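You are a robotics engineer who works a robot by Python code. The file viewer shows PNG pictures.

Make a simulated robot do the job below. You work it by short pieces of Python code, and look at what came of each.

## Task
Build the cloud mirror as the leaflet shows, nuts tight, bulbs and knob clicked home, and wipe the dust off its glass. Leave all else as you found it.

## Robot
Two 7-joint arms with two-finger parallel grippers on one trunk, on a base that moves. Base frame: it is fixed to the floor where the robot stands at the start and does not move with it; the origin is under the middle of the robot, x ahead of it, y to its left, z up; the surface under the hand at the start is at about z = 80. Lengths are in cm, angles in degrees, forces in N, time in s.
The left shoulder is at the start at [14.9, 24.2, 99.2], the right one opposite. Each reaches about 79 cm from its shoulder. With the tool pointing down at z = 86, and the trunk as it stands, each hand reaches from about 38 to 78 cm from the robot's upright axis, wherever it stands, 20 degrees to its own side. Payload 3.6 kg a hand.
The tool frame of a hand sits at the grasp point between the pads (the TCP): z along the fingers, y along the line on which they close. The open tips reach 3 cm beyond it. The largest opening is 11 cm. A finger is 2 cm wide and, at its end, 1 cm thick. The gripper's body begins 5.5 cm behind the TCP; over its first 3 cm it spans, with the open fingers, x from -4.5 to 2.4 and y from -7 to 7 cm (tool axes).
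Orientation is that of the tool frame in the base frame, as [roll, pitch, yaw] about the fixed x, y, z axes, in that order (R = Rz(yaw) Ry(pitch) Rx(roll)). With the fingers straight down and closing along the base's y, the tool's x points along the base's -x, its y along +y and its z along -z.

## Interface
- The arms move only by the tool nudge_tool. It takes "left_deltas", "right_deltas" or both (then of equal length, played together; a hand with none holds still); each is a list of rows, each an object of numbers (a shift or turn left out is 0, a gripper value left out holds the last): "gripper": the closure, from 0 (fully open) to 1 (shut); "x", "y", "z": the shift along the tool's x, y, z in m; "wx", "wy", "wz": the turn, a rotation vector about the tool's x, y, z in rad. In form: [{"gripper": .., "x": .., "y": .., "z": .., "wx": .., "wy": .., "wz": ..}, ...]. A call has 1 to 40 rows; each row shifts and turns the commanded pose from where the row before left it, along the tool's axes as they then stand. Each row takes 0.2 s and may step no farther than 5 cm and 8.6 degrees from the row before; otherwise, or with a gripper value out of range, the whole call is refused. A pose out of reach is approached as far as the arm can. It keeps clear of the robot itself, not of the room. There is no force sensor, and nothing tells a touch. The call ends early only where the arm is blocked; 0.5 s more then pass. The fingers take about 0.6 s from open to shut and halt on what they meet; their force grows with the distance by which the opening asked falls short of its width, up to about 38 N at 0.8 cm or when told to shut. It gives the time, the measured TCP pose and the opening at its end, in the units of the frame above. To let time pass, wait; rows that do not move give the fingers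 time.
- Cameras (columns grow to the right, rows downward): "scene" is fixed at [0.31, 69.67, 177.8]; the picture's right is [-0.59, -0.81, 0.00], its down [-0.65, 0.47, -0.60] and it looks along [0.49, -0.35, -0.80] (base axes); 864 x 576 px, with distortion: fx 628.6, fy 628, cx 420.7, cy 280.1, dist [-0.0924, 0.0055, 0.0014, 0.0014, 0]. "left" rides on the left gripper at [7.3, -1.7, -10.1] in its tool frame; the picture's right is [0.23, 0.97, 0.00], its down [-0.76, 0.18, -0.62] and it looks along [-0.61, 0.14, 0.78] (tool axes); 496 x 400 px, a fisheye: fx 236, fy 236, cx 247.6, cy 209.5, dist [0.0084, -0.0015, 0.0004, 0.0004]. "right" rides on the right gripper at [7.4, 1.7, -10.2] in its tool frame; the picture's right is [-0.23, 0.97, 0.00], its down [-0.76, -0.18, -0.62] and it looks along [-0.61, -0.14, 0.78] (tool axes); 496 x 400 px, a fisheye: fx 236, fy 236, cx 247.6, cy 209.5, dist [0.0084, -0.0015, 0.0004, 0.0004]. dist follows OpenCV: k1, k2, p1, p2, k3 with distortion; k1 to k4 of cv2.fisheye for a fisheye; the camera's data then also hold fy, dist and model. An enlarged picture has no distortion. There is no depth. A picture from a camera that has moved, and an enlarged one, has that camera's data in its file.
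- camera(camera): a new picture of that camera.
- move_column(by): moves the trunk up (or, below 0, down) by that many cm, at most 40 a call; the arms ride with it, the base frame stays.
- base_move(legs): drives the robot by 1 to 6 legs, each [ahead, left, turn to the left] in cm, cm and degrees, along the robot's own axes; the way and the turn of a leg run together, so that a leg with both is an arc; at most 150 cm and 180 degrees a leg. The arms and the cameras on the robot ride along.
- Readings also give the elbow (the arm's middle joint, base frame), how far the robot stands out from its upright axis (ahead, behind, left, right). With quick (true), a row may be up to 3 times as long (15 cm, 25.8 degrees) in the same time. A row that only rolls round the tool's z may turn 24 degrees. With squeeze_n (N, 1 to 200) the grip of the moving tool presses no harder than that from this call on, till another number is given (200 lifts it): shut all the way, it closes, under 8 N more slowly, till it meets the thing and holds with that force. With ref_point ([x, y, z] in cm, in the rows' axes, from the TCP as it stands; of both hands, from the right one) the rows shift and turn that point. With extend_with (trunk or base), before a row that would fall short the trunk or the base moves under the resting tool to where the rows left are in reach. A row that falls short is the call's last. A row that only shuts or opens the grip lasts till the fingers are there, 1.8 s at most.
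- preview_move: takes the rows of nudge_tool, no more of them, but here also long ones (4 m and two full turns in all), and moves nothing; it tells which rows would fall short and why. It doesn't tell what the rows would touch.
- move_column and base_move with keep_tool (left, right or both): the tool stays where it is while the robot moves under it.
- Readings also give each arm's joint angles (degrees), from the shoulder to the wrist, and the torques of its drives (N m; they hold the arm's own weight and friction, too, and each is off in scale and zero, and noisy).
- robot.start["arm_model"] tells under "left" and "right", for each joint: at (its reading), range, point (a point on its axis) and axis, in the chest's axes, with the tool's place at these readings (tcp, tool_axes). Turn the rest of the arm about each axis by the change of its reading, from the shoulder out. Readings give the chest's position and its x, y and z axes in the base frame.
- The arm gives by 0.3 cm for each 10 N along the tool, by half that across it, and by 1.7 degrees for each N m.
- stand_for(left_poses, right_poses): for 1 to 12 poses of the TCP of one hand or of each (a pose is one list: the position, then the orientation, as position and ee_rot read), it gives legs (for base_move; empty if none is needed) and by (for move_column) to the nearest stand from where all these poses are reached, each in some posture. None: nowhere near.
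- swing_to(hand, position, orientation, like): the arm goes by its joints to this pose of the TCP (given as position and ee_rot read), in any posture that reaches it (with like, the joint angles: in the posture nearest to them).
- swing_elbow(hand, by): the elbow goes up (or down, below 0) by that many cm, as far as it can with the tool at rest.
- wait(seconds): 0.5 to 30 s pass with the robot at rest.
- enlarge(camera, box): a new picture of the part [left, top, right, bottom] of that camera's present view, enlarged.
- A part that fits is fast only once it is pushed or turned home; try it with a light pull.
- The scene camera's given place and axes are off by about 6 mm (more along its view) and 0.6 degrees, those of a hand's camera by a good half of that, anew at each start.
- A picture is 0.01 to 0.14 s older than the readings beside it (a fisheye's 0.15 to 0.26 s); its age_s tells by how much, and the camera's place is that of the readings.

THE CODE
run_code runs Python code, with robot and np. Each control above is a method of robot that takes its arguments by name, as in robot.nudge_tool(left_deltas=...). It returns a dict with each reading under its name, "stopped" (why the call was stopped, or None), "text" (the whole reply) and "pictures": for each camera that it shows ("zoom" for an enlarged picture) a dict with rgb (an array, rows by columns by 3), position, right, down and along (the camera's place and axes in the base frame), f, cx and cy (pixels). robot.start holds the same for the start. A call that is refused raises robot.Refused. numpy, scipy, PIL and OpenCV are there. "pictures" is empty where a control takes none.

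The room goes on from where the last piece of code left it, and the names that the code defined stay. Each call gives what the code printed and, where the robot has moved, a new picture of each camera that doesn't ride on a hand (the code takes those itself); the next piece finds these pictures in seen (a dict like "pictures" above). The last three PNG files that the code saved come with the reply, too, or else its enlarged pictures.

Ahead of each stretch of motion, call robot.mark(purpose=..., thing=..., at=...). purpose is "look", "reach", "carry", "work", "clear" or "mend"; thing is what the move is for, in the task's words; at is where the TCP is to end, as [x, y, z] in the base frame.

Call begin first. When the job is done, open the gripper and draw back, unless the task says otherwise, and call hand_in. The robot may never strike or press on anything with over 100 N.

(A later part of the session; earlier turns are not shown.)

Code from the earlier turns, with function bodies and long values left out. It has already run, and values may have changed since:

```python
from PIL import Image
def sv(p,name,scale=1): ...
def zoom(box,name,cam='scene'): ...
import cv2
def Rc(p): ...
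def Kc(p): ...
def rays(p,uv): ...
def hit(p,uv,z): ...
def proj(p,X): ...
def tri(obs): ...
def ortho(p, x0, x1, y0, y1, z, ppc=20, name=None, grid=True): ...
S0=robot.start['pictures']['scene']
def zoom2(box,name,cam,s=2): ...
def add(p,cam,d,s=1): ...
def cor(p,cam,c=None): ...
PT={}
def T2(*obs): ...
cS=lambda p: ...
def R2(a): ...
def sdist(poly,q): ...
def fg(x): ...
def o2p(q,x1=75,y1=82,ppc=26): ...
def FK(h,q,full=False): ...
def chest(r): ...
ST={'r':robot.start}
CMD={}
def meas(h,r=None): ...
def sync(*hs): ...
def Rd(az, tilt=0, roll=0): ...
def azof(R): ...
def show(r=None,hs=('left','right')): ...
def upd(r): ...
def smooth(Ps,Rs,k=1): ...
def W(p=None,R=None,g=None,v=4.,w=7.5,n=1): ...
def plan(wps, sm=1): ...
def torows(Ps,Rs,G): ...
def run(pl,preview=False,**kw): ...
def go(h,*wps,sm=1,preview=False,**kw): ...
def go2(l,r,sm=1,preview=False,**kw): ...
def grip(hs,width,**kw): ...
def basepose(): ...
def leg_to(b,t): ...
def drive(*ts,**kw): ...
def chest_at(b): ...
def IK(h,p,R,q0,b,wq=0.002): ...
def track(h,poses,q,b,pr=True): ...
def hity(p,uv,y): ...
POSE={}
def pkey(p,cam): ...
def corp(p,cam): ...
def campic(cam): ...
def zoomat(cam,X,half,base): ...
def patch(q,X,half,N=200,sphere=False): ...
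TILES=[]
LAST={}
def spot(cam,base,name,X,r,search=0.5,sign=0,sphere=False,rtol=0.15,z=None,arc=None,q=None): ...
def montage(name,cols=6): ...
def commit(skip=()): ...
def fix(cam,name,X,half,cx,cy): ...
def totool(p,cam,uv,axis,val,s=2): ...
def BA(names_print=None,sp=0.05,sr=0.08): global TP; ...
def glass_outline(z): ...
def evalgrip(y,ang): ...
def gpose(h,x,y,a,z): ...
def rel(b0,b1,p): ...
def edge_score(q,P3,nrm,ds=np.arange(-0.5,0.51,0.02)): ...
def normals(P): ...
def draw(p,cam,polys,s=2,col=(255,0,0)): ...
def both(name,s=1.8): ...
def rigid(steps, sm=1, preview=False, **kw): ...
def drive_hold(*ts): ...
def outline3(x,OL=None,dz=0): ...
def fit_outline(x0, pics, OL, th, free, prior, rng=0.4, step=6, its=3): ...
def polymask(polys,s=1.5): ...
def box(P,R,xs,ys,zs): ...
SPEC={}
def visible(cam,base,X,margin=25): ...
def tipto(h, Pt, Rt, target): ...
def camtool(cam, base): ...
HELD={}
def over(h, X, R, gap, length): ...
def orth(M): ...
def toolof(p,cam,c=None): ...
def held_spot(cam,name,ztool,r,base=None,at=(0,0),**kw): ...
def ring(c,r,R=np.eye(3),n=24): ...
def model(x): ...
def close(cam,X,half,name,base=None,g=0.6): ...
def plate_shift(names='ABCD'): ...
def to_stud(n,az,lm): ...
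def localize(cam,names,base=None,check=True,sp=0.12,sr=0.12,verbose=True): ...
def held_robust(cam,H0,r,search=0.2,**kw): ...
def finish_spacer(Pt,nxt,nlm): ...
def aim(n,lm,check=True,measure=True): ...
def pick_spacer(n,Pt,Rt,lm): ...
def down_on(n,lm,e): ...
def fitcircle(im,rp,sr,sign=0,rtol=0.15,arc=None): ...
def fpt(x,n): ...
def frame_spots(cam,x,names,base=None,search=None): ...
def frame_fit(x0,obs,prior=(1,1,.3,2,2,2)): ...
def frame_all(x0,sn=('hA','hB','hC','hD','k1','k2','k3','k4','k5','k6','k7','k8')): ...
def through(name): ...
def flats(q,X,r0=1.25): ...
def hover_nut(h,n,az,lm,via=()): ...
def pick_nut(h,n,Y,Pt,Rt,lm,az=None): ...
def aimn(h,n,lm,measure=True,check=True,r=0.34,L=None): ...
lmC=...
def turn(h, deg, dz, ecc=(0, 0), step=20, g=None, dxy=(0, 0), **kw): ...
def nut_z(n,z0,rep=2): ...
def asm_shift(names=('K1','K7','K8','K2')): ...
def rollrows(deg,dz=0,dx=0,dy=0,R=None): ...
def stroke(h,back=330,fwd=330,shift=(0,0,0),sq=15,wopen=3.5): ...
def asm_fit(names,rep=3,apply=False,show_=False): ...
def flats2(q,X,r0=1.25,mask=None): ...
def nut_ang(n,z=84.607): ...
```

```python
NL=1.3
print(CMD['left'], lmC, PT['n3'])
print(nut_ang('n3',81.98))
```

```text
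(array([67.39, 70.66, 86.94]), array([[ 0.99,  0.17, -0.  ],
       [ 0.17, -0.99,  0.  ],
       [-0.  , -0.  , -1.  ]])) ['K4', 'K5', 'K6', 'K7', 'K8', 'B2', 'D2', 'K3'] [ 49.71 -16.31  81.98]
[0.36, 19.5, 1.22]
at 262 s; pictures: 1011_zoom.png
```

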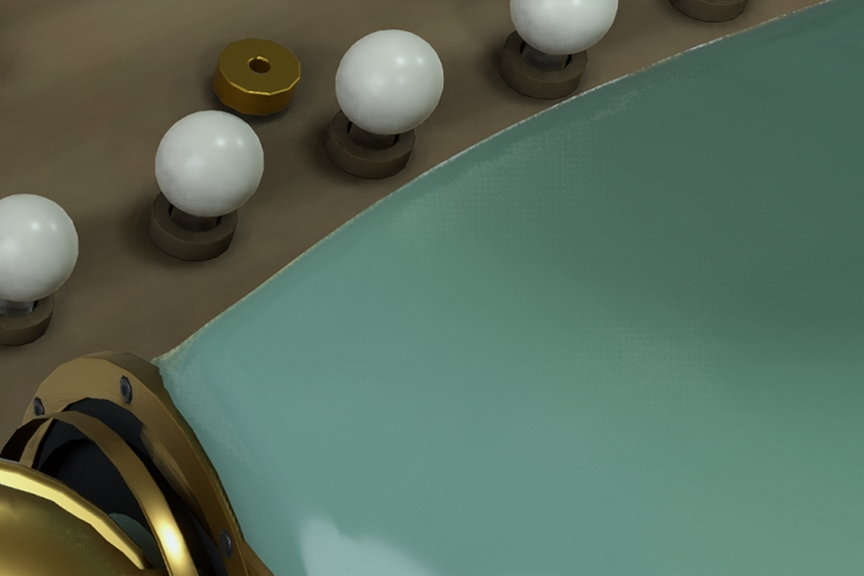

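```python
q=np.array(ST['r']['left_joint angles']); b=basepose()
path=[([67.4,70.6,92],10),([66,55,93],40),([64,40,93],70),([63,27,93],100),([60,10,93],130),([54,-6,93],160),([49.7,-16.3,91.5],190),([49.7,-16.3,84.3],190),([49.7,-16.3,92],190),([55,-3,93],215),([60,10,93],240),([63,27,93],265),([61,45,93],290),([56,62,93],320),([51.3,75,92],345),([51.3,75,87],345)]
track('left',[(p,Rd(a)) for p,a in path],q,b);
```

```text
left [67.4 70.6 92. ] az10 err 0.00 [ 141.  103. -114.   58.  117. -121. -151.] elb [ 42.  57. 108.] j5 [ 49.  63. 108.]
left [66. 55. 93.] az40 err 0.00 [ 125.  110. -103.  100.  126. -122.  -86.] elb [ 38.  58. 108.] j5 [ 47.  59. 109.]
left [64. 40. 93.] az70 err 0.00 [ 117.  102. -102.  123.  127. -115.  -28.] elb [ 41.  58. 110.] j5 [ 50.  53. 111.]
left [63. 27. 93.] az100 err 0.00 [ 117.   82. -104.  131.  126. -108.   25.] elb [ 51.  53. 113.] j5 [ 56.  45. 112.]
left [60. 10. 93.] az130 err 0.00 [ 118.   47. -107.  127.  124.  -95.   78.] elb [ 62.  38. 117.] j5 [ 63.  29. 116.]
left [54. -6. 93.] az160 err 0.00 [ 121.   13. -108.  109.  128.  -85.  117.] elb [ 62.  20. 120.] j5 [ 61.  11. 118.]
left [ 49.7 -16.3  91.5] az-170 err 0.00 [ 121.   -8. -111.   89.  133.  -80.  145.] elb [ 57.  10. 120.] j5 [ 56.   1. 118.]
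left [ 49.7 -16.3  84.3] az-170 err 0.00 [ 112.  -10. -115.   87.  123.  -75.  145.] elb [ 58.   9. 115.] j5 [ 57.  -0. 112.]
left [ 49.7 -16.3  92. ] az-170 err 0.00 [ 121.   -8. -109.   89.  133.  -82.  146.] elb [ 57.  10. 120.] j5 [ 57.   1. 118.]
left [55. -3. 93.] az-145 err 0.00 [ 131.   15. -119.  114.  129.  -72.  164.] elb [ 61.  22. 125.] j5 [ 60.  13. 121.]
left [60. 10. 93.] az-120 err 0.00 [ 144.   35. -138.  127.  126.  -65.  171.] elb [ 59.  34. 128.] j5 [ 61.  26. 123.]
left [63. 27. 93.] az-95 err 2.91 [ 153.   78. -146.  126.  127.  -93.  171.] elb [ 50.  53. 116.] j5 [ 57.  46. 115.]
left [61. 45. 93.] az-70 err 0.01 [ 73. 115. -70. 124. 124. -94. 171.] elb [ 36.  58. 118.] j5 [ 45.  55. 116.]
left [56. 62. 93.] az-40 err 0.00 [ 77. 128. -82. 104. 129. -88. 162.] elb [ 28.  57. 119.] j5 [ 37.  61. 117.]
left [51.3 75.  92. ] az-15 err 0.00 [ 79. 126. -91.  75. 135. -88. 159.] elb [ 29.  58. 118.] j5 [ 35.  65. 116.]
left [51.3 75.  87. ] az-15 err 0.00 [  82.  123. -100.   74.  132.  -80.  155.] elb [ 30.  58. 116.] j5 [ 36.  65. 113.]
at 262 s; pictures: none, as the robot has not moved
```

```python
robot.mark(purpose='reach',thing='second nut',at=[49.7,-16.3,84.3])
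lm3=['b3','b4','b5','b6','b7','n2']
via=[W(g=3.8,n=2),W([67.4,70.6,90],v=2),W([66.8,64,93],Rd(20)),W([64,40,93],Rd(65)),W([63,27,93],Rd(90)),W([60,10,93],Rd(118)),W([54,-6,93],Rd(145))]
TILES.clear()
b_,Pt,Rt,Y=hover_nut('left','n3',161,lm3,via)
montage('a.png',4); sv(b_,'b.png',1.5)
```

```text
t 269.2 stopped None base [14.65, 8.21, -21.6]
  left [ 49.53 -16.39  86.89] az 160.9 z [-0.003, -0.003, -1.0] w 3.76 q [114.6, -9.0, -112.4, 88.9, 125.8, -78.3, 117.5] elb [58.12, 9.05, 116.93] tq [15.13, 1.18, 5.59, -0.44, 0.28, -0.21, 0.07]
left true TCP [ 49.5  -16.32  86.93] reading-true [ 0.03 -0.07 -0.04] cmd-true [0.21 0.01 0.25] z [0.002, -0.003, -1.0] {'b3': 0.0}
n3 [ 49.71 -16.26  81.98] [-0.01  0.04  0.  ]
flats (np.float32(3.3825717), np.float64(9.0), np.float64(1.25))
at 269 s; pictures: scene, a.png, b.png
```

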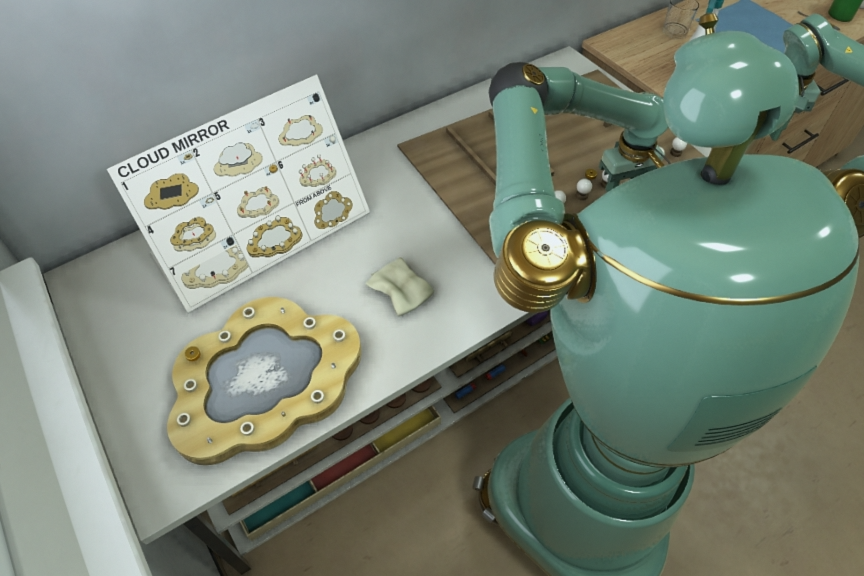

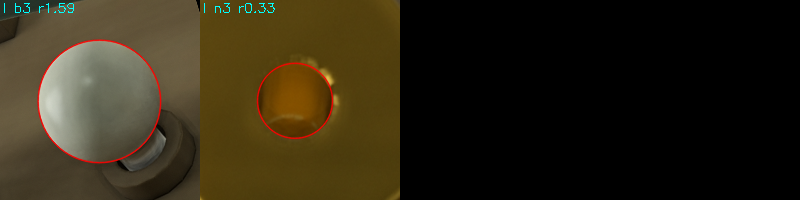

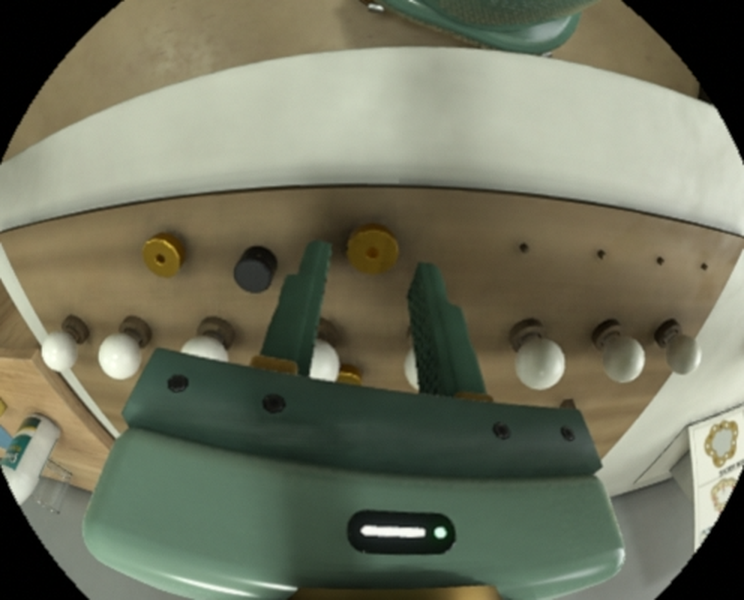

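```python
TILES.clear()
s=asm_fit(['K1','K2','K3','K4','K5','K7','K8','K6','D2','A2','B2','PIN'],apply=True,rep=1)
lm3=['b1','b2','b3','n4','b7','b8']
b_,Pt,Rt=localize('left',lm3); LAST.clear()
Y=spot('left',b_,'n3',PT['n3'],**SPEC['n3']); LAST.clear(); print(Y)
pick_nut('left','n3',Y,Pt,Rt,lm3,az=159)
montage('a.png',5)
```

```text
mirror dx,dy,deg [-0.11  0.12 -1.28] {'K1': [-0.0, 0.01], 'K2': [-0.01, 0.01], 'K3': [-0.01, -0.0], 'K4': [-0.01, -0.01], 'K5': [-0.0, -0.0], 'K7': [0.01, 0.0], 'K8': [-0.01, 0.0], 'K6': [-0.0, -0.0], 'D2': [-0.0, -0.01], 'A2': [0.04, -0.03], 'B2': [0.04, 0.01], 'PIN': [0.01, 0.0]}
left true TCP [ 49.47 -16.34  86.97] reading-true [ 0.06 -0.05 -0.08] cmd-true [0.24 0.03 0.21] z [0.002, -0.003, -1.0] {'b1': 0.03, 'b2': 0.03, 'b3': 0.0, 'n4': 0.01}
[ 49.7  -16.28  81.98]
left true TCP [ 49.65 -16.29  84.24] reading-true [-0.09  0.04 -0.04] cmd-true [0.29 0.05 0.26] z [0.003, -0.0, -1.0] {'b1': 0.02, 'b2': 0.01, 'n4': 0.01}
w 2.42 held [0.02 0.   2.27] by place [-0.04  0.    2.27]
at 272 s; pictures: scene, a.png
```

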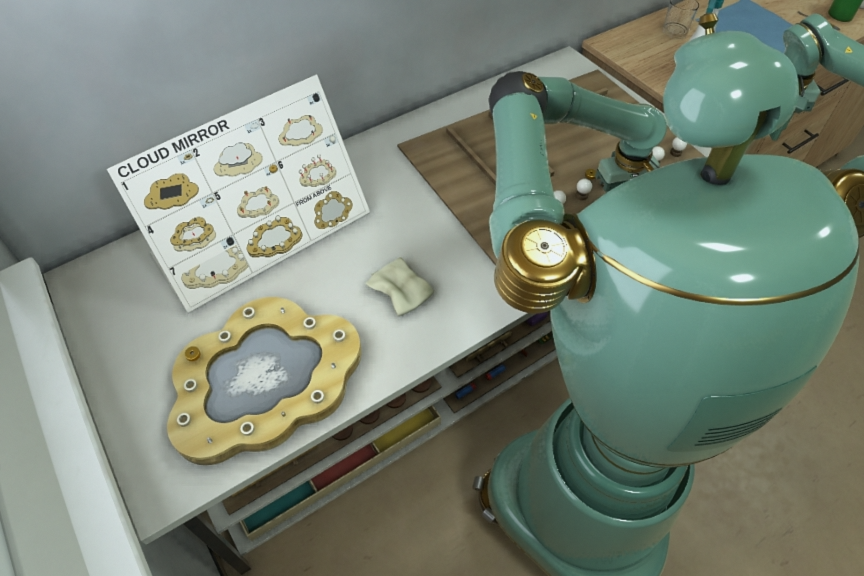

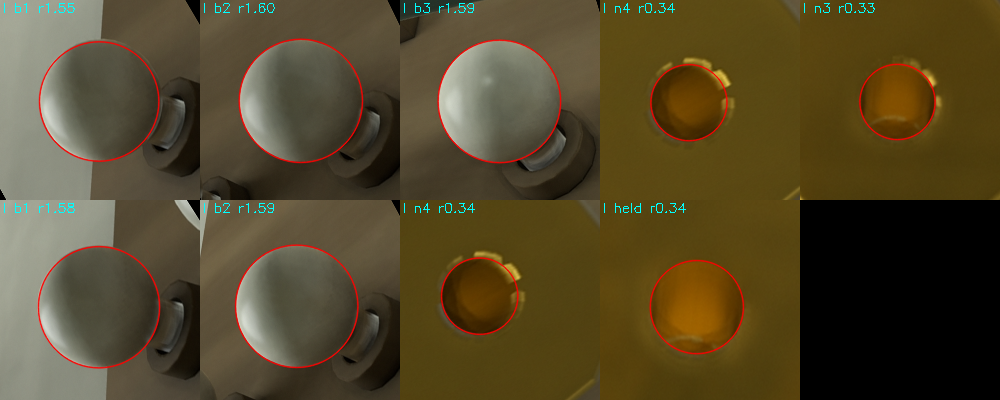

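```python
h='left'; q=np.array(ST['r']['left_joint angles']); b=basepose()
P=CMD[h][0]; RD=Rd(345); tgt=over(h,PT['D2'],RD,1.2,NL)+[0,0,.25]
path=[(P+[0,0,2.5],159),(P+[0.3,1,7.5],159),([55,-3,93],175),([60,10,93],195),([63,27,93],228),([61,45,93],270),([56,62,93],312),(tgt+[0.5,-1.5,3],340),(tgt+[0,0,1.2],345),(tgt,345)]
track('left',[(p,Rd(a)) for p,a in path],q,b)
robot.mark(purpose='carry',thing='second nut',at=[float(v) for v in tgt.round(1)])
wp=[W(p,Rd(a),v=v) for (p,a),v in zip(path,[1.2,3,4,4,4,4,4,3.5,2,1.2])]
r=go(h,*wp); show(r,[h])
TILES.clear(); lmD=['K1','K5','K6','K7','K8','K4','PIN','A2','B2','K2','K3']
b_,e,Pt,Rt=aimn(h,'D2',lmD); LAST.clear(); montage('a.png',5)
```

```text
left [ 49.93 -16.25  86.99] az159 err 0.00 [ 113.   -8. -111.   88.  125.  -81.  116.] elb [ 58.  10. 116.] j5 [ 57.   0. 113.]
left [ 50.23 -15.25  91.99] az159 err 0.00 [ 119.   -5. -107.   92.  131.  -85.  117.] elb [ 59.  11. 119.] j5 [ 58.   2. 117.]
left [55. -3. 93.] az175 err 0.00 [ 125.   18. -112.  114.  127.  -81.  129.] elb [ 62.  23. 122.] j5 [ 62.  14. 119.]
left [60. 10. 93.] az-165 err 0.00 [ 130.   44. -120.  127.  124.  -83.  137.] elb [ 61.  37. 121.] j5 [ 62.  28. 119.]
left [63. 27. 93.] az-132 err 0.00 [ 134.   81. -123.  131.  125. -104.  151.] elb [ 51.  53. 114.] j5 [ 56.  45. 113.]
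left [61. 45. 93.] az-90 err 0.00 [ 121.  113. -102.  124.  129. -122.  165.] elb [ 36.  58. 108.] j5 [ 45.  56. 109.]
left [56. 62. 93.] az-48 err 0.00 [ 112.  127.  -92.  104.  127. -120.  171.] elb [ 28.  58. 109.] j5 [ 37.  61. 110.]
left [51.75 73.57 92.43] az-20 err 0.00 [ 107.  127.  -90.   79.  124. -114.  171.] elb [ 27.  58. 110.] j5 [ 34.  65. 110.]
left [51.25 75.07 90.63] az-15 err 0.00 [ 106.  127.  -94.   75.  123. -108.  170.] elb [ 28.  58. 110.] j5 [ 34.  65. 110.]
left [51.25 75.07 89.43] az-15 err 0.00 [ 105.  126.  -96.   75.  122. -104.  168.] elb [ 28.  58. 111.] j5 [ 34.  65. 110.]
t 280.6 stopped None base [14.65, 8.21, -21.6]
  left [51.19 75.05 89.22] az -15.2 z [-0.001, -0.003, -1.0] w 2.42 q [94.1, 126.2, -96.2, 75.0, 126.8, -94.4, 162.8] elb [28.42, 58.23, 113.44] tq [-2.33, 0.98, 6.19, 0.28, 0.41, -0.36, 0.07]
left true TCP [51.12 75.06 89.04] reading-true [ 0.07 -0.01  0.18] cmd-true [0.14 0.01 0.39] z [-0.004, -0.003, -1.0] {'K1': 0.01, 'K7': 0.02, 'K8': 0.0, 'PIN': 0.02}
held [ 0.05 -0.02  2.27] to go [ 0.12  0.01 -1.06]
at 281 s; pictures: scene, a.png
```

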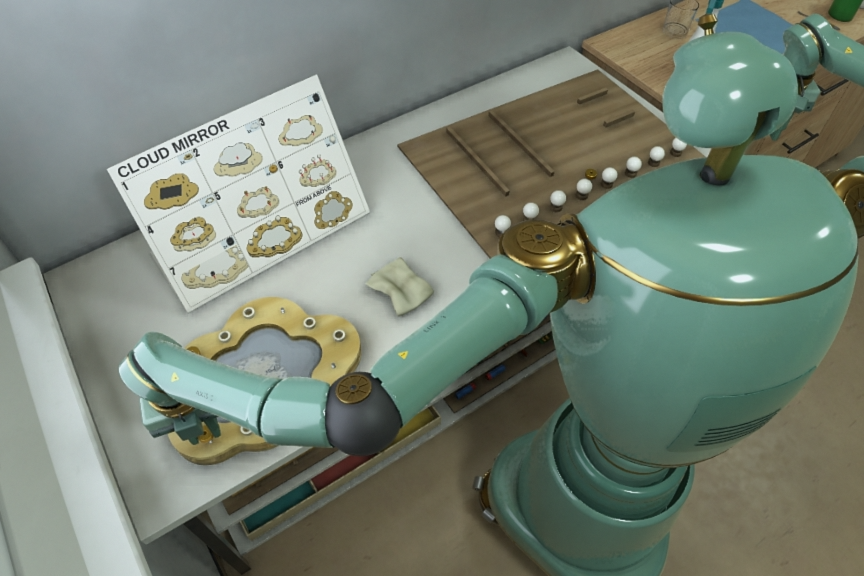

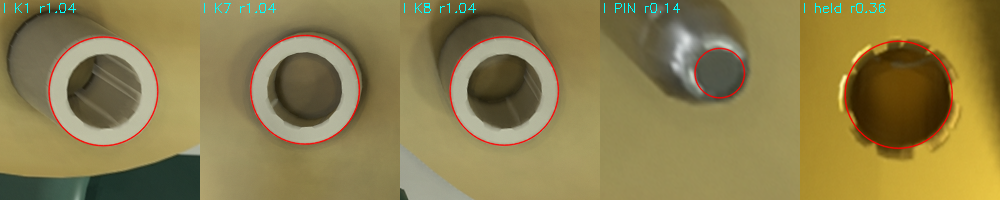

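```python
HELD[h]=np.array([0.02,-0.01,2.27]); e=PT['D2']-(Pt+Rt@(HELD[h]+[0,0,NL]))
r=go(h,W(CMD[h][0]+e+[0,0,0.22],v=0.4)); TILES.clear()
b_,e,Pt,Rt=aimn(h,'D2',lmD,measure=False); LAST.clear()
if np.hypot(*e[:2])<0.06:
    p=CMD[h][0]+e
    r=go(h,W(p+[0,0,0.1],v=0.2),W(p-[0,0,0.68],v=0.2)); show(r,[h])
    b_,e,Pt,Rt=aimn(h,'D2',lmD,measure=False); LAST.clear()
    print('nut z',nut_z('D2',85.05))
close('scene',np.r_[PT['D2'][:2],84.5],2.5,'a.png',S0)
```

```text
left true TCP [51.34 75.   88.26] reading-true [-0.04  0.03  0.14] cmd-true [0.06 0.08 0.33] z [-0.003, -0.004, -1.0] {'K1': 0.01, 'K7': 0.01, 'K8': 0.01, 'PIN': 0.02}
held [ 0.02 -0.01  2.27] to go [-0.08  0.07 -0.28]
at 282 s; pictures: scene, a.png
```

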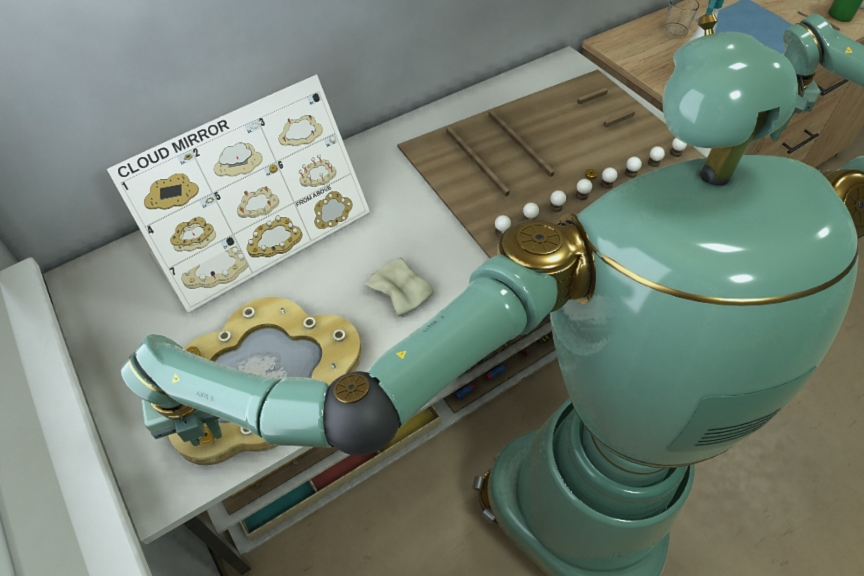

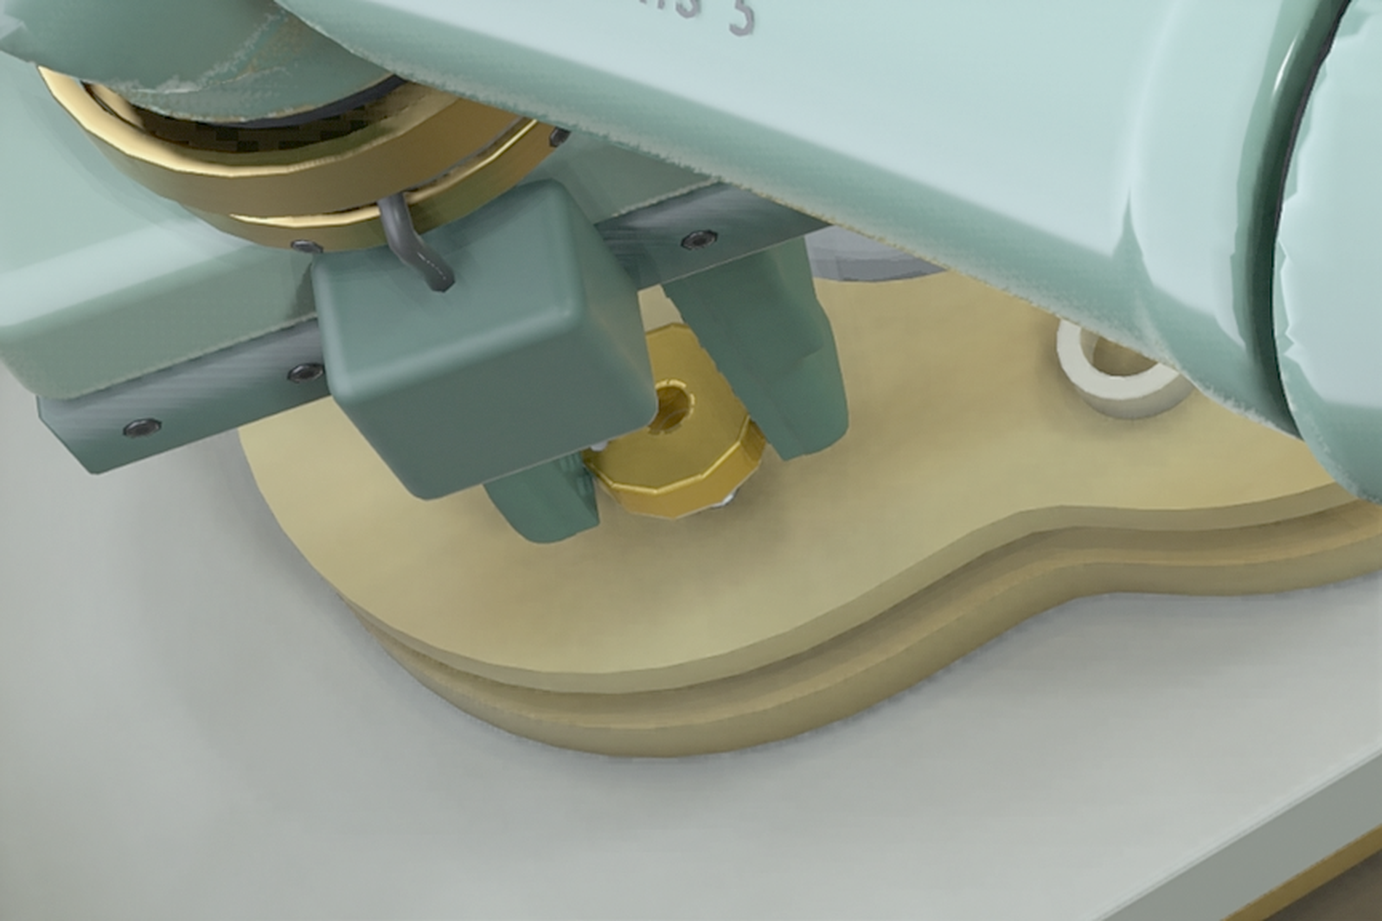

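```python
p=CMD[h][0]+e*[0.8,0.8,1]
r=go(h,W(p+[0,0,0.12],v=0.15),W(p-[0,0,0.68],v=0.25)); show(r,[h]); TILES.clear()
b_,e,Pt,Rt=aimn(h,'D2',lmD,measure=False); LAST.clear()
print('nut z',nut_z('D2',85.05)); TILES.clear()
close('left',np.r_[PT['D2'][:2],85],2.5,'a.png')
```

```text
t 283.4 stopped None base [14.65, 8.21, -21.6]
  left [51.19 75.04 87.28] az -15.2 z [-0.001, -0.003, -1.0] w 2.44 q [95.6, 125.4, -99.7, 74.1, 125.5, -91.3, 161.3] elb [28.41, 58.35, 112.64] tq [-1.76, 0.28, 5.55, -0.09, 0.46, -0.19, -0.02]
left true TCP [51.21 75.1  87.35] reading-true [-0.02 -0.06 -0.07] cmd-true [0.13 0.04 0.28] z [-0.004, -0.003, -1.0] {'K1': 0.02, 'K7': 0.0, 'K8': 0.0, 'PIN': 0.01}
held [ 0.02 -0.01  2.27] to go [ 0.05 -0.03  0.62]
nut z [84.962, 0.032]
at 283 s; pictures: scene, a.png
```

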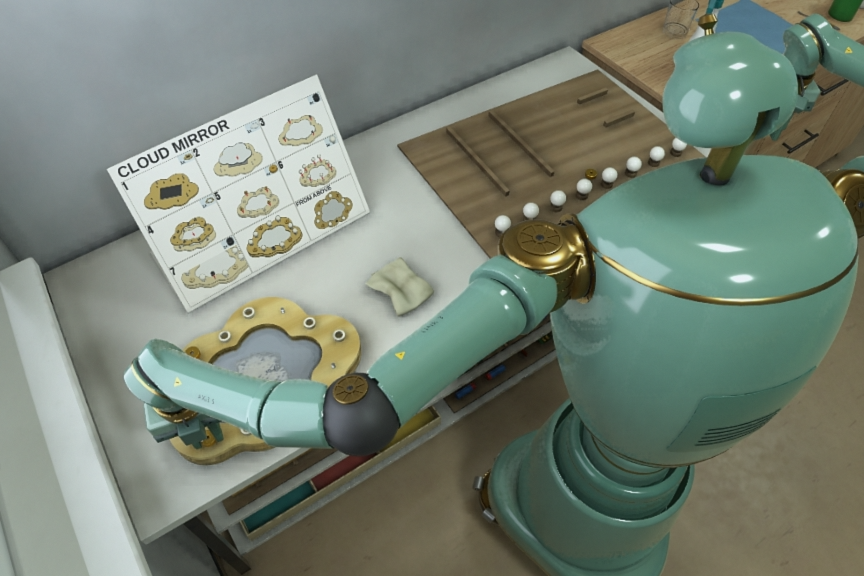

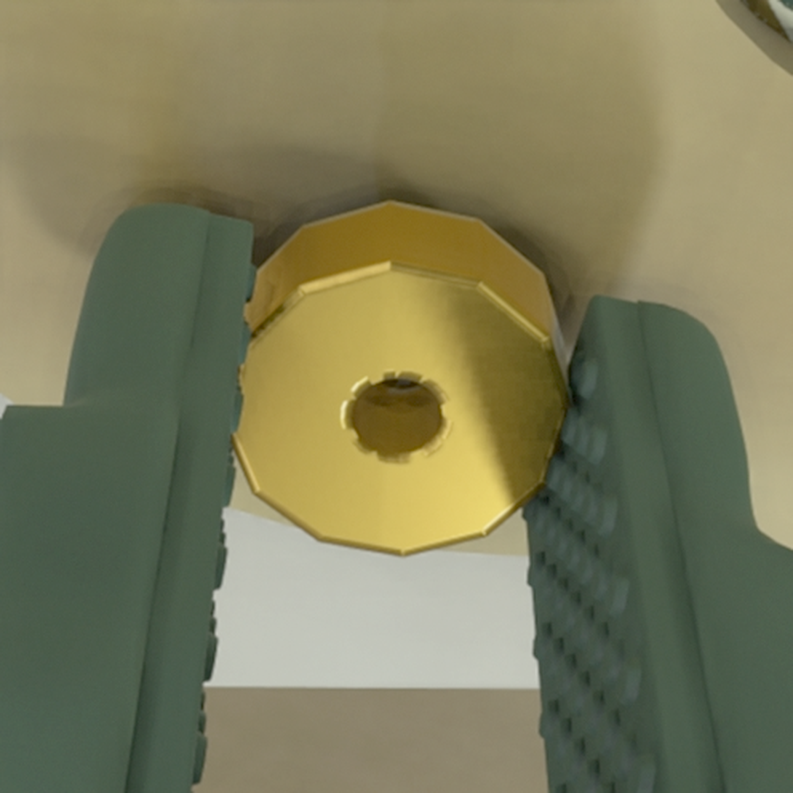

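```python
robot.mark(purpose='work',thing='nut on the near left stud',at=[51.3,75.1,87.0])
r=turn(h,330,0.17,ecc=(0.02,0),step=23,dxy=(0.02,-0.02)); show(r,[h]); TILES.clear()
b_,e,Pt,Rt=aimn(h,'D2',lmD,measure=False); LAST.clear()
print('nut z',nut_z('D2',84.97)); TILES.clear()
close('scene',np.r_[PT['D2'][:2],84.5],2.5,'a.png',S0)
```

```text
t 287.0 stopped None base [14.65, 8.21, -21.7]
  left [51.35 74.98 87.26] az 14.9 z [0.003, 0.001, -1.0] w 2.38 q [147.1, 130.2, -95.9, 74.3, 107.3, -139.4, -150.3] elb [30.76, 55.78, 98.72] tq [-1.13, -11.37, 4.15, 4.04, -0.12, -0.51, -0.02]
left true TCP [51.33 75.22 87.55] reading-true [ 0.02 -0.24 -0.29] cmd-true [ 0.03 -0.1  -0.09] z [-0.002, -0.0, -1.0] {'K6': 0.06, 'K7': 0.24, 'PIN': 0.08, 'A2': 0.12, 'K2': 0.1}
held [ 0.02 -0.01  2.27] to go [-0.07 -0.17  0.43]
nut z [84.773, 0.034]
at 287 s; pictures: scene, a.png
```

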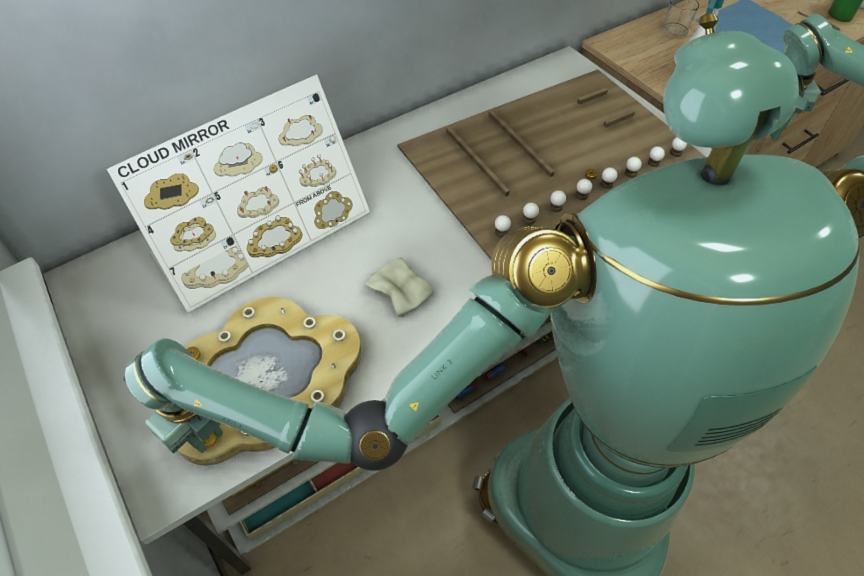

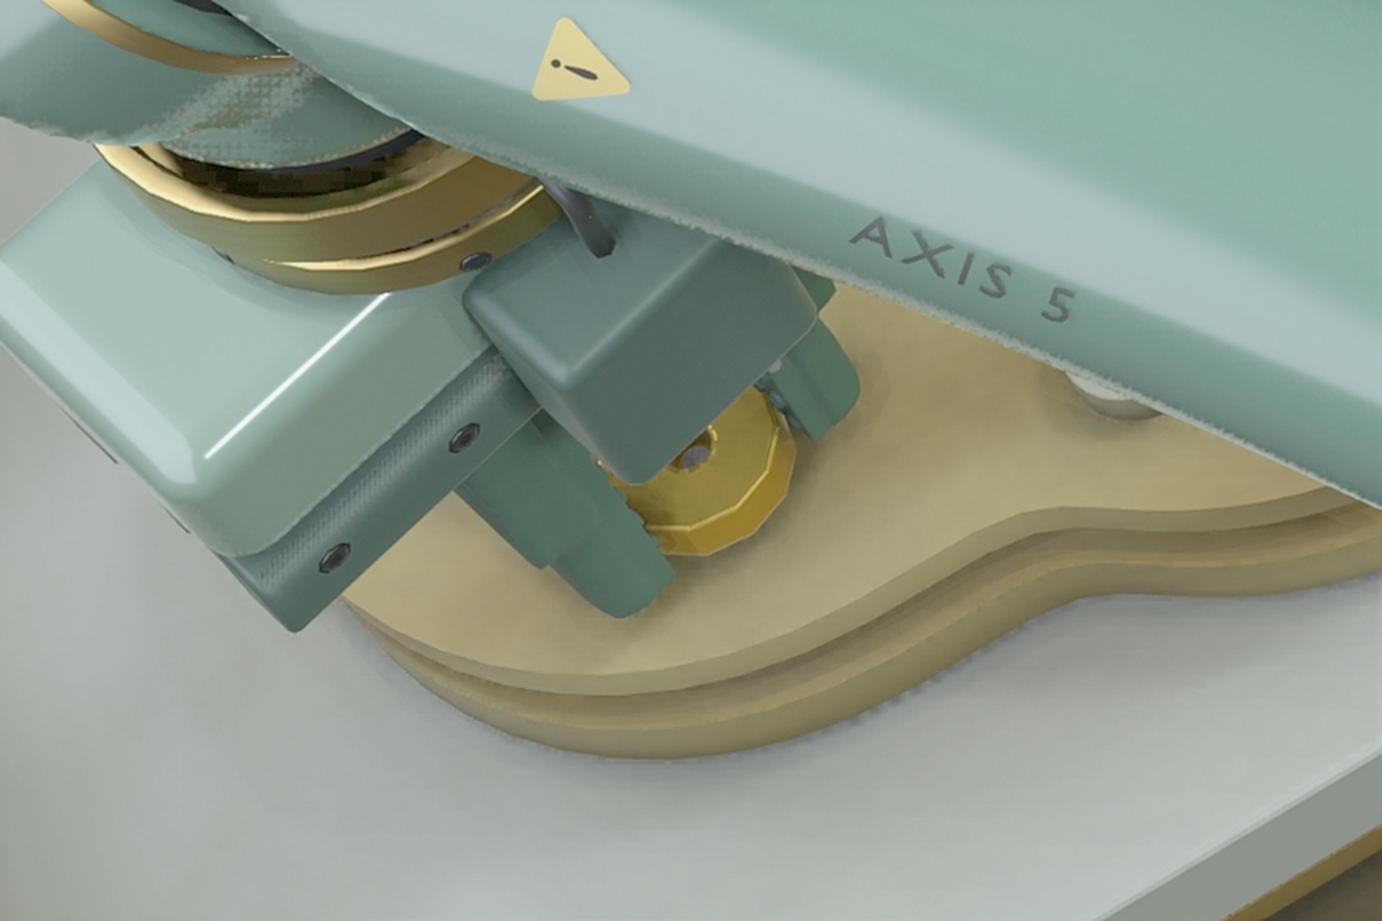

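```python
TILES.clear()
s=asm_fit(['K1','K2','K3','K4','K5','B2','A2'],apply=True,rep=1,show_=True)
b_,e,Pt,Rt=aimn(h,'D2',lmD,measure=False); LAST.clear()
H=held_spot(h,'held',2.27,0.34,at=(0,0),rtol=.04,search=.25); print(H)
montage('a.png',5); sv(b_,'b.png',1.5)
print([j['range'] for j in robot.start['arm_model']['left']['joints']] if 'joints' in robot.start['arm_model']['left'] else robot.start['arm_model']['left'])
```

```text
mirror dx,dy,deg [-0.13  0.13 -1.2 ] {'K1': [0.0, 0.01], 'K2': [-0.01, 0.01], 'K3': [-0.01, -0.0], 'K4': [-0.01, -0.01], 'K5': [-0.01, -0.0], 'B2': [0.04, 0.01], 'A2': [0.04, -0.02]}
left true TCP [51.18 75.23 87.51] reading-true [ 0.17 -0.25 -0.25] cmd-true [ 0.19 -0.11 -0.05] z [-0.002, -0.003, -1.0] {'K6': 0.01, 'K7': 0.1, 'PIN': 0.09, 'A2': 0.02, 'K2': 0.04}
held [ 0.02 -0.01  2.27] to go [ 0.05 -0.17  0.47]
[ 0.01 -0.01  2.27]
{'at': [149.77, 34.1, -102.8, 91.97, 163.86, -122.07, 98.84], 'range': [[-66.0, 170.0], [-23.0, 147.0], [-147.0, 147.0], [2.0, 144.0], [-164.0, 164.0], [-164.0, 164.0], [-172.0, 172.0]], 'point': [[1.92, 17.37, 0.01], [1.92, 24.18, 0.01], [5.82, 29.42, 6.71], [16.27, 39.31, 23.39], [21.7, 33.25, 28.61], [30.55, 17.07, 35.2], [32.55, 17.07, 30.08]], 'axis': [[0.0, -1.0, 0.0], [-0.8644, 0.0, 0.5029], [-0.4164, -0.5607, -0.7157], [0.7804, 0.1835, -0.5978], [-0.4519, 0.8263, -0.3363], [-0.9792, 0.1325, 0.1539], [-0.3644, 0.0008, 0.9313]], 'slides': [False, False, False, False, False, False, False], 'tcp': [37.47, 17.06, 17.5], 'tool_axes': [[-0.9313, -0.0012, -0.3644], [-0.0008, 1.0, -0.0011], [0.3644, -0.0008, -0.9313]]}
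at 287 s; pictures: a.png, b.png
```

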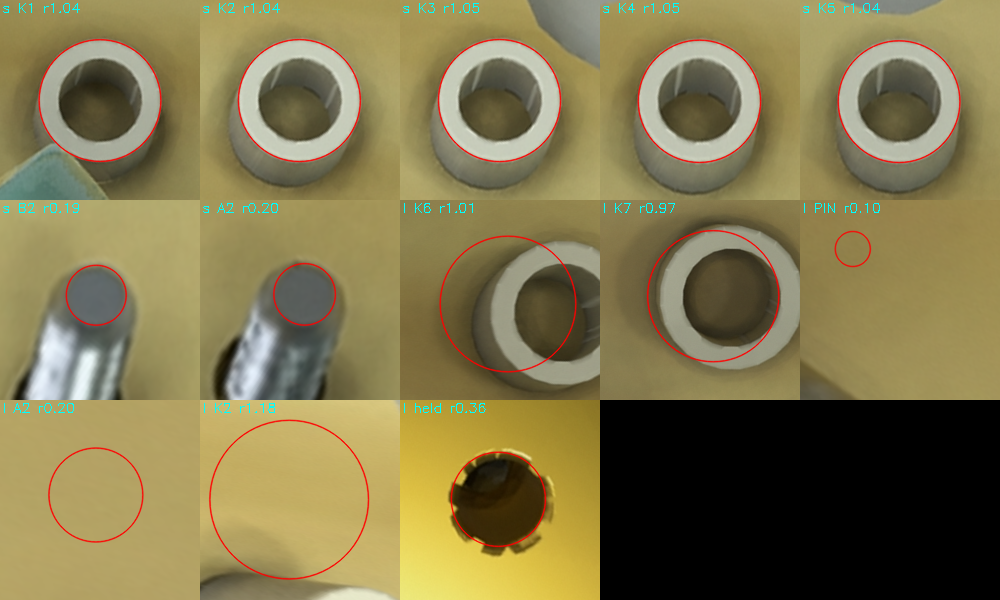

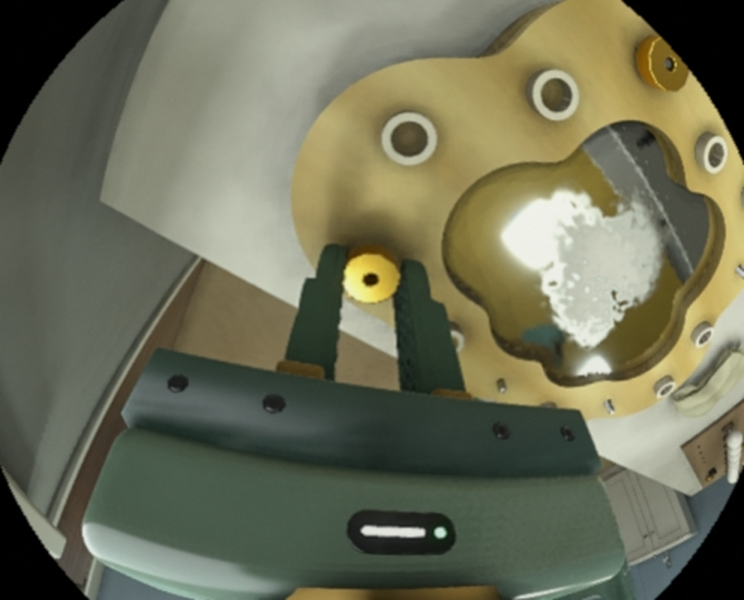

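```python
TILES.clear()
rr=robot.camera(camera='left'); pc=rr['pictures']['left']; print({k:v for k,v in pc.items() if k!='rgb'}); print(rr['text'][:900])
POSE.pop(pkey(pc,'left'),None)
for n in ['K6','K7','K5']:
    kw=dict(SPEC[n]); kw['search']=1.4
    Y=spot('left',pc,n,PT[n],**kw); 
    if Y is not None:
        a=PT[n][:2]-PT['D2'][:2]; c=Y[:2]-PT['D2'][:2]; print(n,Y-PT[n],'ang',np.degrees(np.arctan2(c[1],c[0])-np.arctan2(a[1],a[0])),'dr',np.hypot(*c)-np.hypot(*a))
LAST.clear(); montage('a.png',5)
```

```text
{'position': array([57.87, 78.54, 97.23]), 'right': array([ 0.47, -0.88,  0.  ]), 'down': array([-0.69, -0.37,  0.62]), 'along': array([-0.55, -0.29, -0.78]), 'f': 236.0, 'cx': 247.6, 'cy': 209.5, 'fy': 236.0, 'dist': array([ 0.01, -0.  ,  0.  ,  0.  ]), 'model': 'fisheye', 'age_s': 0.202}
taken
K6 [-0.13 -0.9   0.  ] ang -4.71972208213097 dr 0.035936494505332206
K7 [ 0.19 -0.5   0.  ] ang -5.049453344725506 dr 0.039895235086697234
K5 [-0.88 -1.31  0.  ] ang -4.669832182275699 dr 0.045756714701433054
at 287 s; pictures: a.png
```

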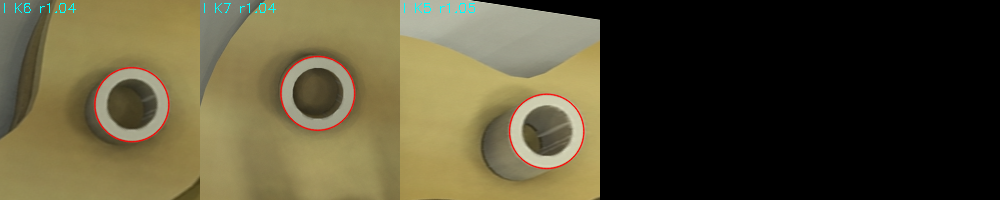

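```python
r=stroke(h,back=330,fwd=345,shift=(-0.03,0.03,-0.05))
print('nut z',nut_z('D2',84.88)); TILES.clear()
close('scene',np.r_[PT['D2'][:2],84.5],2.5,'a.png',S0)
```

```text
t 295.4 [51.18, 75.04, 87.01] cmd [51.33 75.14 87.32] az -0.3 w 2.49 q [145.9, 130.2, -96.2, 74.4, 107.2, -137.7, -166.0] elb [30.64, 55.88, 98.62] tq7 0.05
nut z [84.684, 0.03]
at 295 s; pictures: scene, a.png
```

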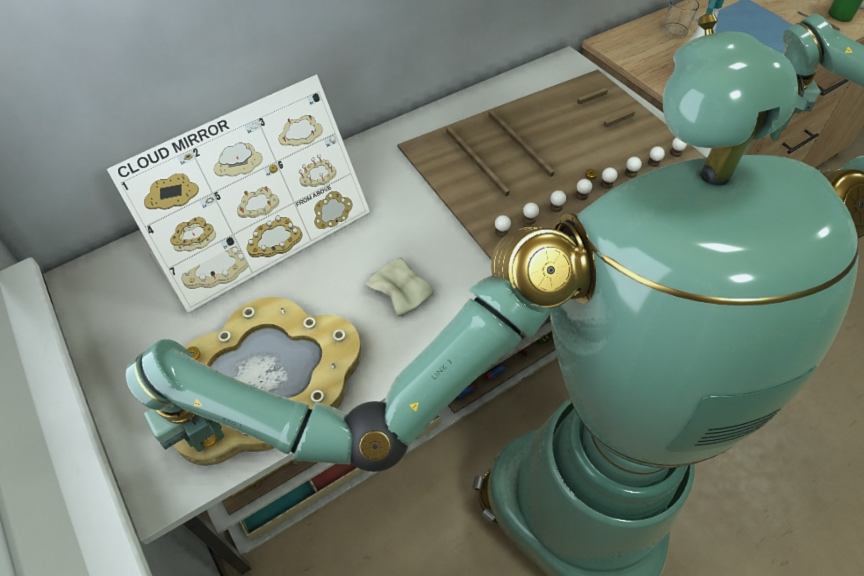

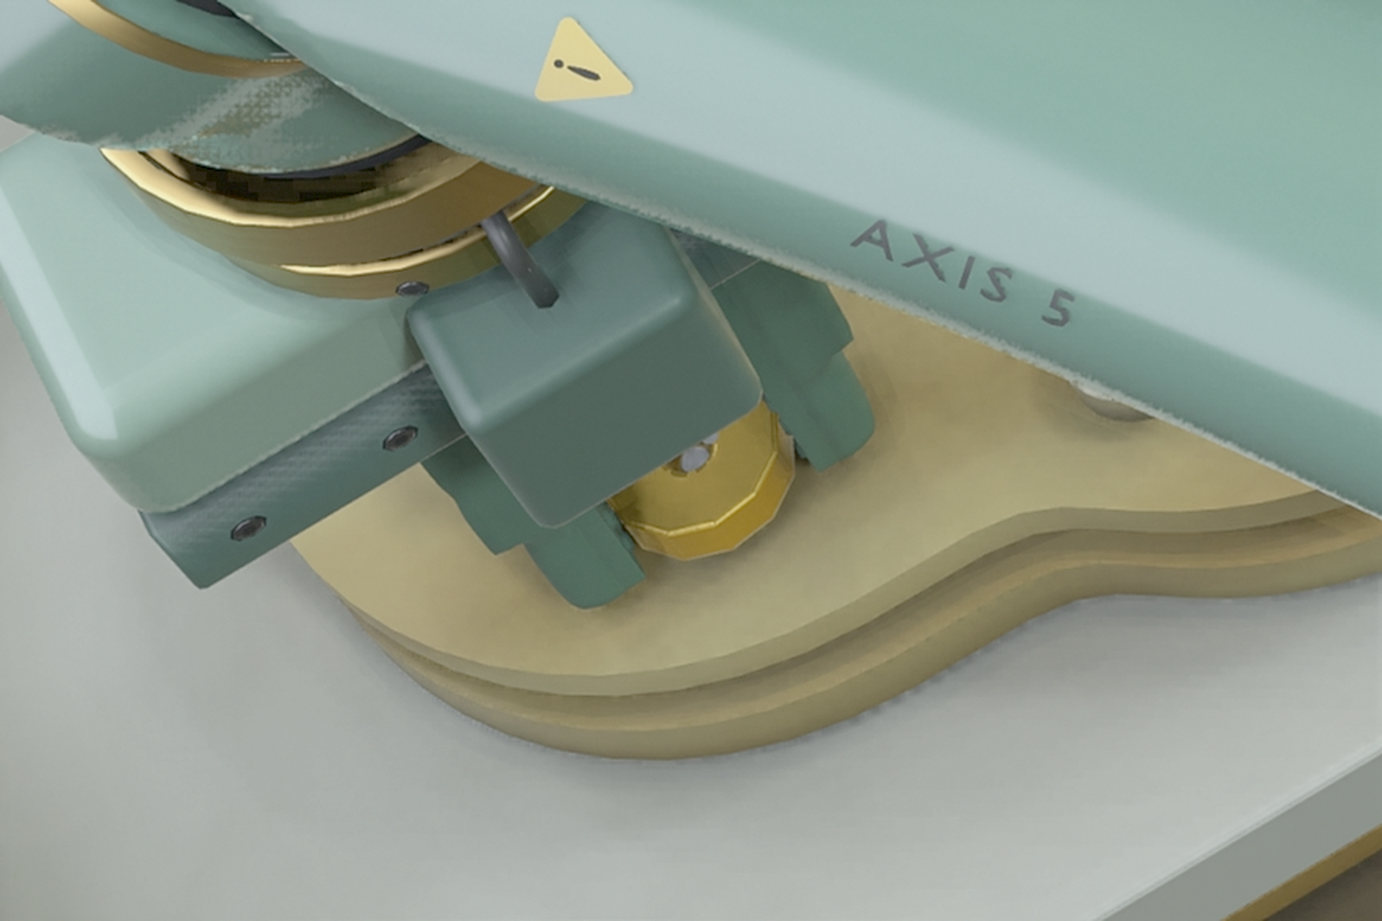

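```python
def nut_fit(n,z0,sector=(110,260),dz=0.3,ap=1.255,draw_=True):
    X=np.r_[PT[n][:2],z0]; q=corp(zoomat('scene',X,2.0,S0),'scene'); g=cv2.GaussianBlur(np.asarray(q['rgb']).astype('f4'),(0,0),1.0)
    a=np.radians(np.arange(sector[0],sector[1],2.)); N=np.c_[np.cos(a),np.sin(a),0*a]; best=[]
    def smp(P):
        uv=proj(q,P).astype('f4'); return cv2.remap(g,uv[:,0][None],uv[:,1][None],cv2.INTER_LINEAR)[0]
    for ph in np.arange(0,30,1.):
        k=1/np.cos((a-np.radians(ph)+np.pi/12)%(np.pi/6)-np.pi/12)
        for z in np.arange(z0-dz,z0+dz,.01):
            c=np.r_[X[:2],z]; sc=0
            for zz in (0,-0.9):
                p=c+[0,0,zz]+N*(ap*k)[:,None]; sc+=np.sqrt(np.linalg.norm(smp(p+[0,0,.025])-smp(p-[0,0,.025]),axis=1)).mean()
            best.append((sc,z,ph))
    sc,z,ph=max(best)
    if draw_:
        im=np.ascontiguousarray(q['rgb']).copy(); aa=np.radians(ph+15+np.arange(13)*30)
        for zz in (0,-.9):
            for u in proj(q,np.c_[X[0]+ap/np.cos(np.pi/12)*np.cos(aa),X[1]+ap/np.cos(np.pi/12)*np.sin(aa),0*aa+z+zz]): cv2.circle(im,(int(u[0]),int(u[1])),1,(255,0,0),-1)
        c=proj(q,X).astype(int); TILES.append(cv2.resize(im[max(0,c[1]-90):c[1]+110,c[0]-100:c[0]+100],(200,200)))
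    return round(float(z),3),float(ph),round(float(sc),2)
TILES.clear()
print('C',nut_fit('C2',84.6,sector=(100,170)),'D',nut_fit('D2',84.8))
montage('a.png',2)
im=Image.open('a.png'); im.resize((im.width*3,im.height*3),Image.LANCZOS).save('a.png')
close('left',np.r_[PT['D2'][:2],84.8],2.5,'b.png')
```

```text
C (84.87, 18.0, 2.73) D (84.81, 8.0, 7.57)
at 295 s; pictures: a.png, b.png
```

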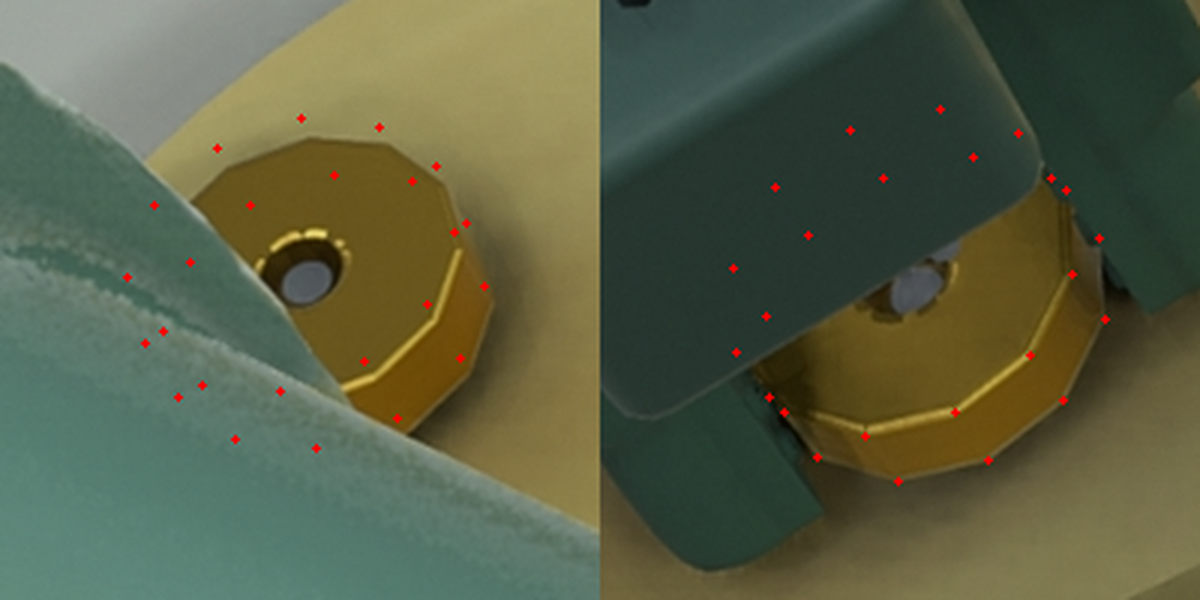

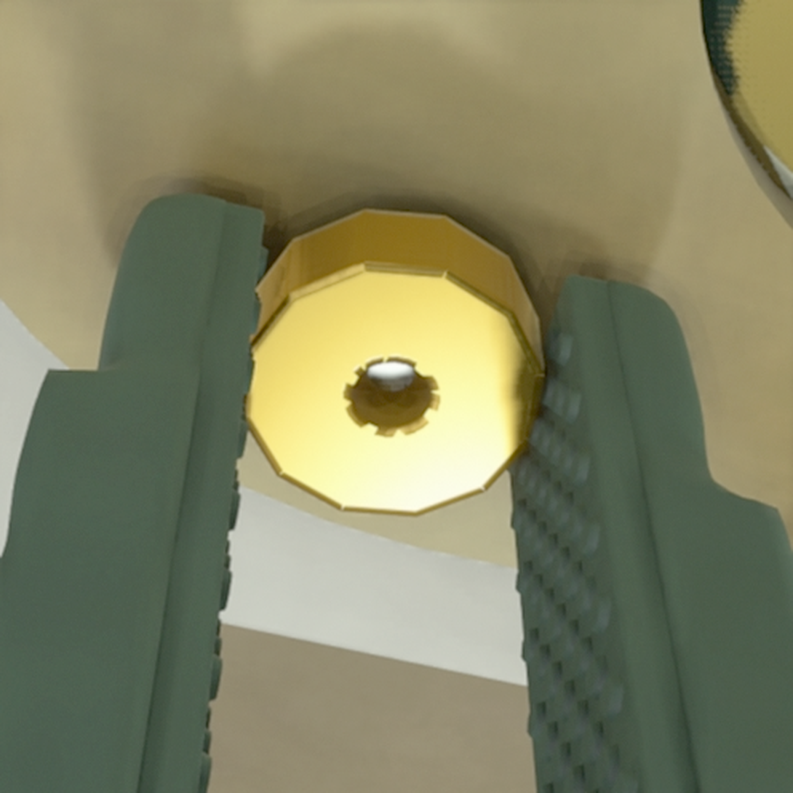

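```python
TILES.clear()
for i in range(2):
    r=stroke(h,back=338 if i==0 else 330,fwd=338 if i==0 else 330,shift=(0,0,0.03))
    s=asm_fit(['K2','K3','K4','K5','K1'],apply=True,rep=1)
    print('nut',nut_fit('D2',84.7))
montage('a.png',2)
im=Image.open('a.png'); im.resize((im.width*3,im.height*3),Image.LANCZOS).save('a.png')
close('left',np.r_[PT['D2'][:2],84.7],2.5,'b.png')
```

```text
t 303.9 [51.2, 74.95, 86.91] cmd [51.33 75.14 87.25] az -0.2 w 2.38 q [145.9, 130.1, -96.4, 74.3, 107.4, -138.0, -165.8] elb [30.61, 56.17, 98.93] tq7 0.02
mirror dx,dy,deg [-0.16  0.15 -1.22] {'K2': [0.0, 0.01], 'K3': [0.0, -0.0], 'K4': [-0.0, -0.0], 'K5': [-0.01, 0.0], 'K1': [0.01, 0.0]}
nut (84.68, 24.0, 6.58)
t 312.1 [51.15, 75.02, 86.74] cmd [51.33 75.14 87.19] az 0.0 w 2.35 q [144.5, 130.1, -96.4, 74.1, 107.8, -136.4, -166.4] elb [30.54, 56.24, 99.28] tq7 0.09
mirror dx,dy,deg [-0.16  0.16 -1.27] {'K2': [-0.0, 0.01], 'K3': [0.0, -0.0], 'K4': [-0.0, -0.0], 'K5': [-0.01, 0.0], 'K1': [0.01, 0.0]}
nut (84.6, 8.0, 6.54)
at 312 s; pictures: scene, a.png, b.png
```

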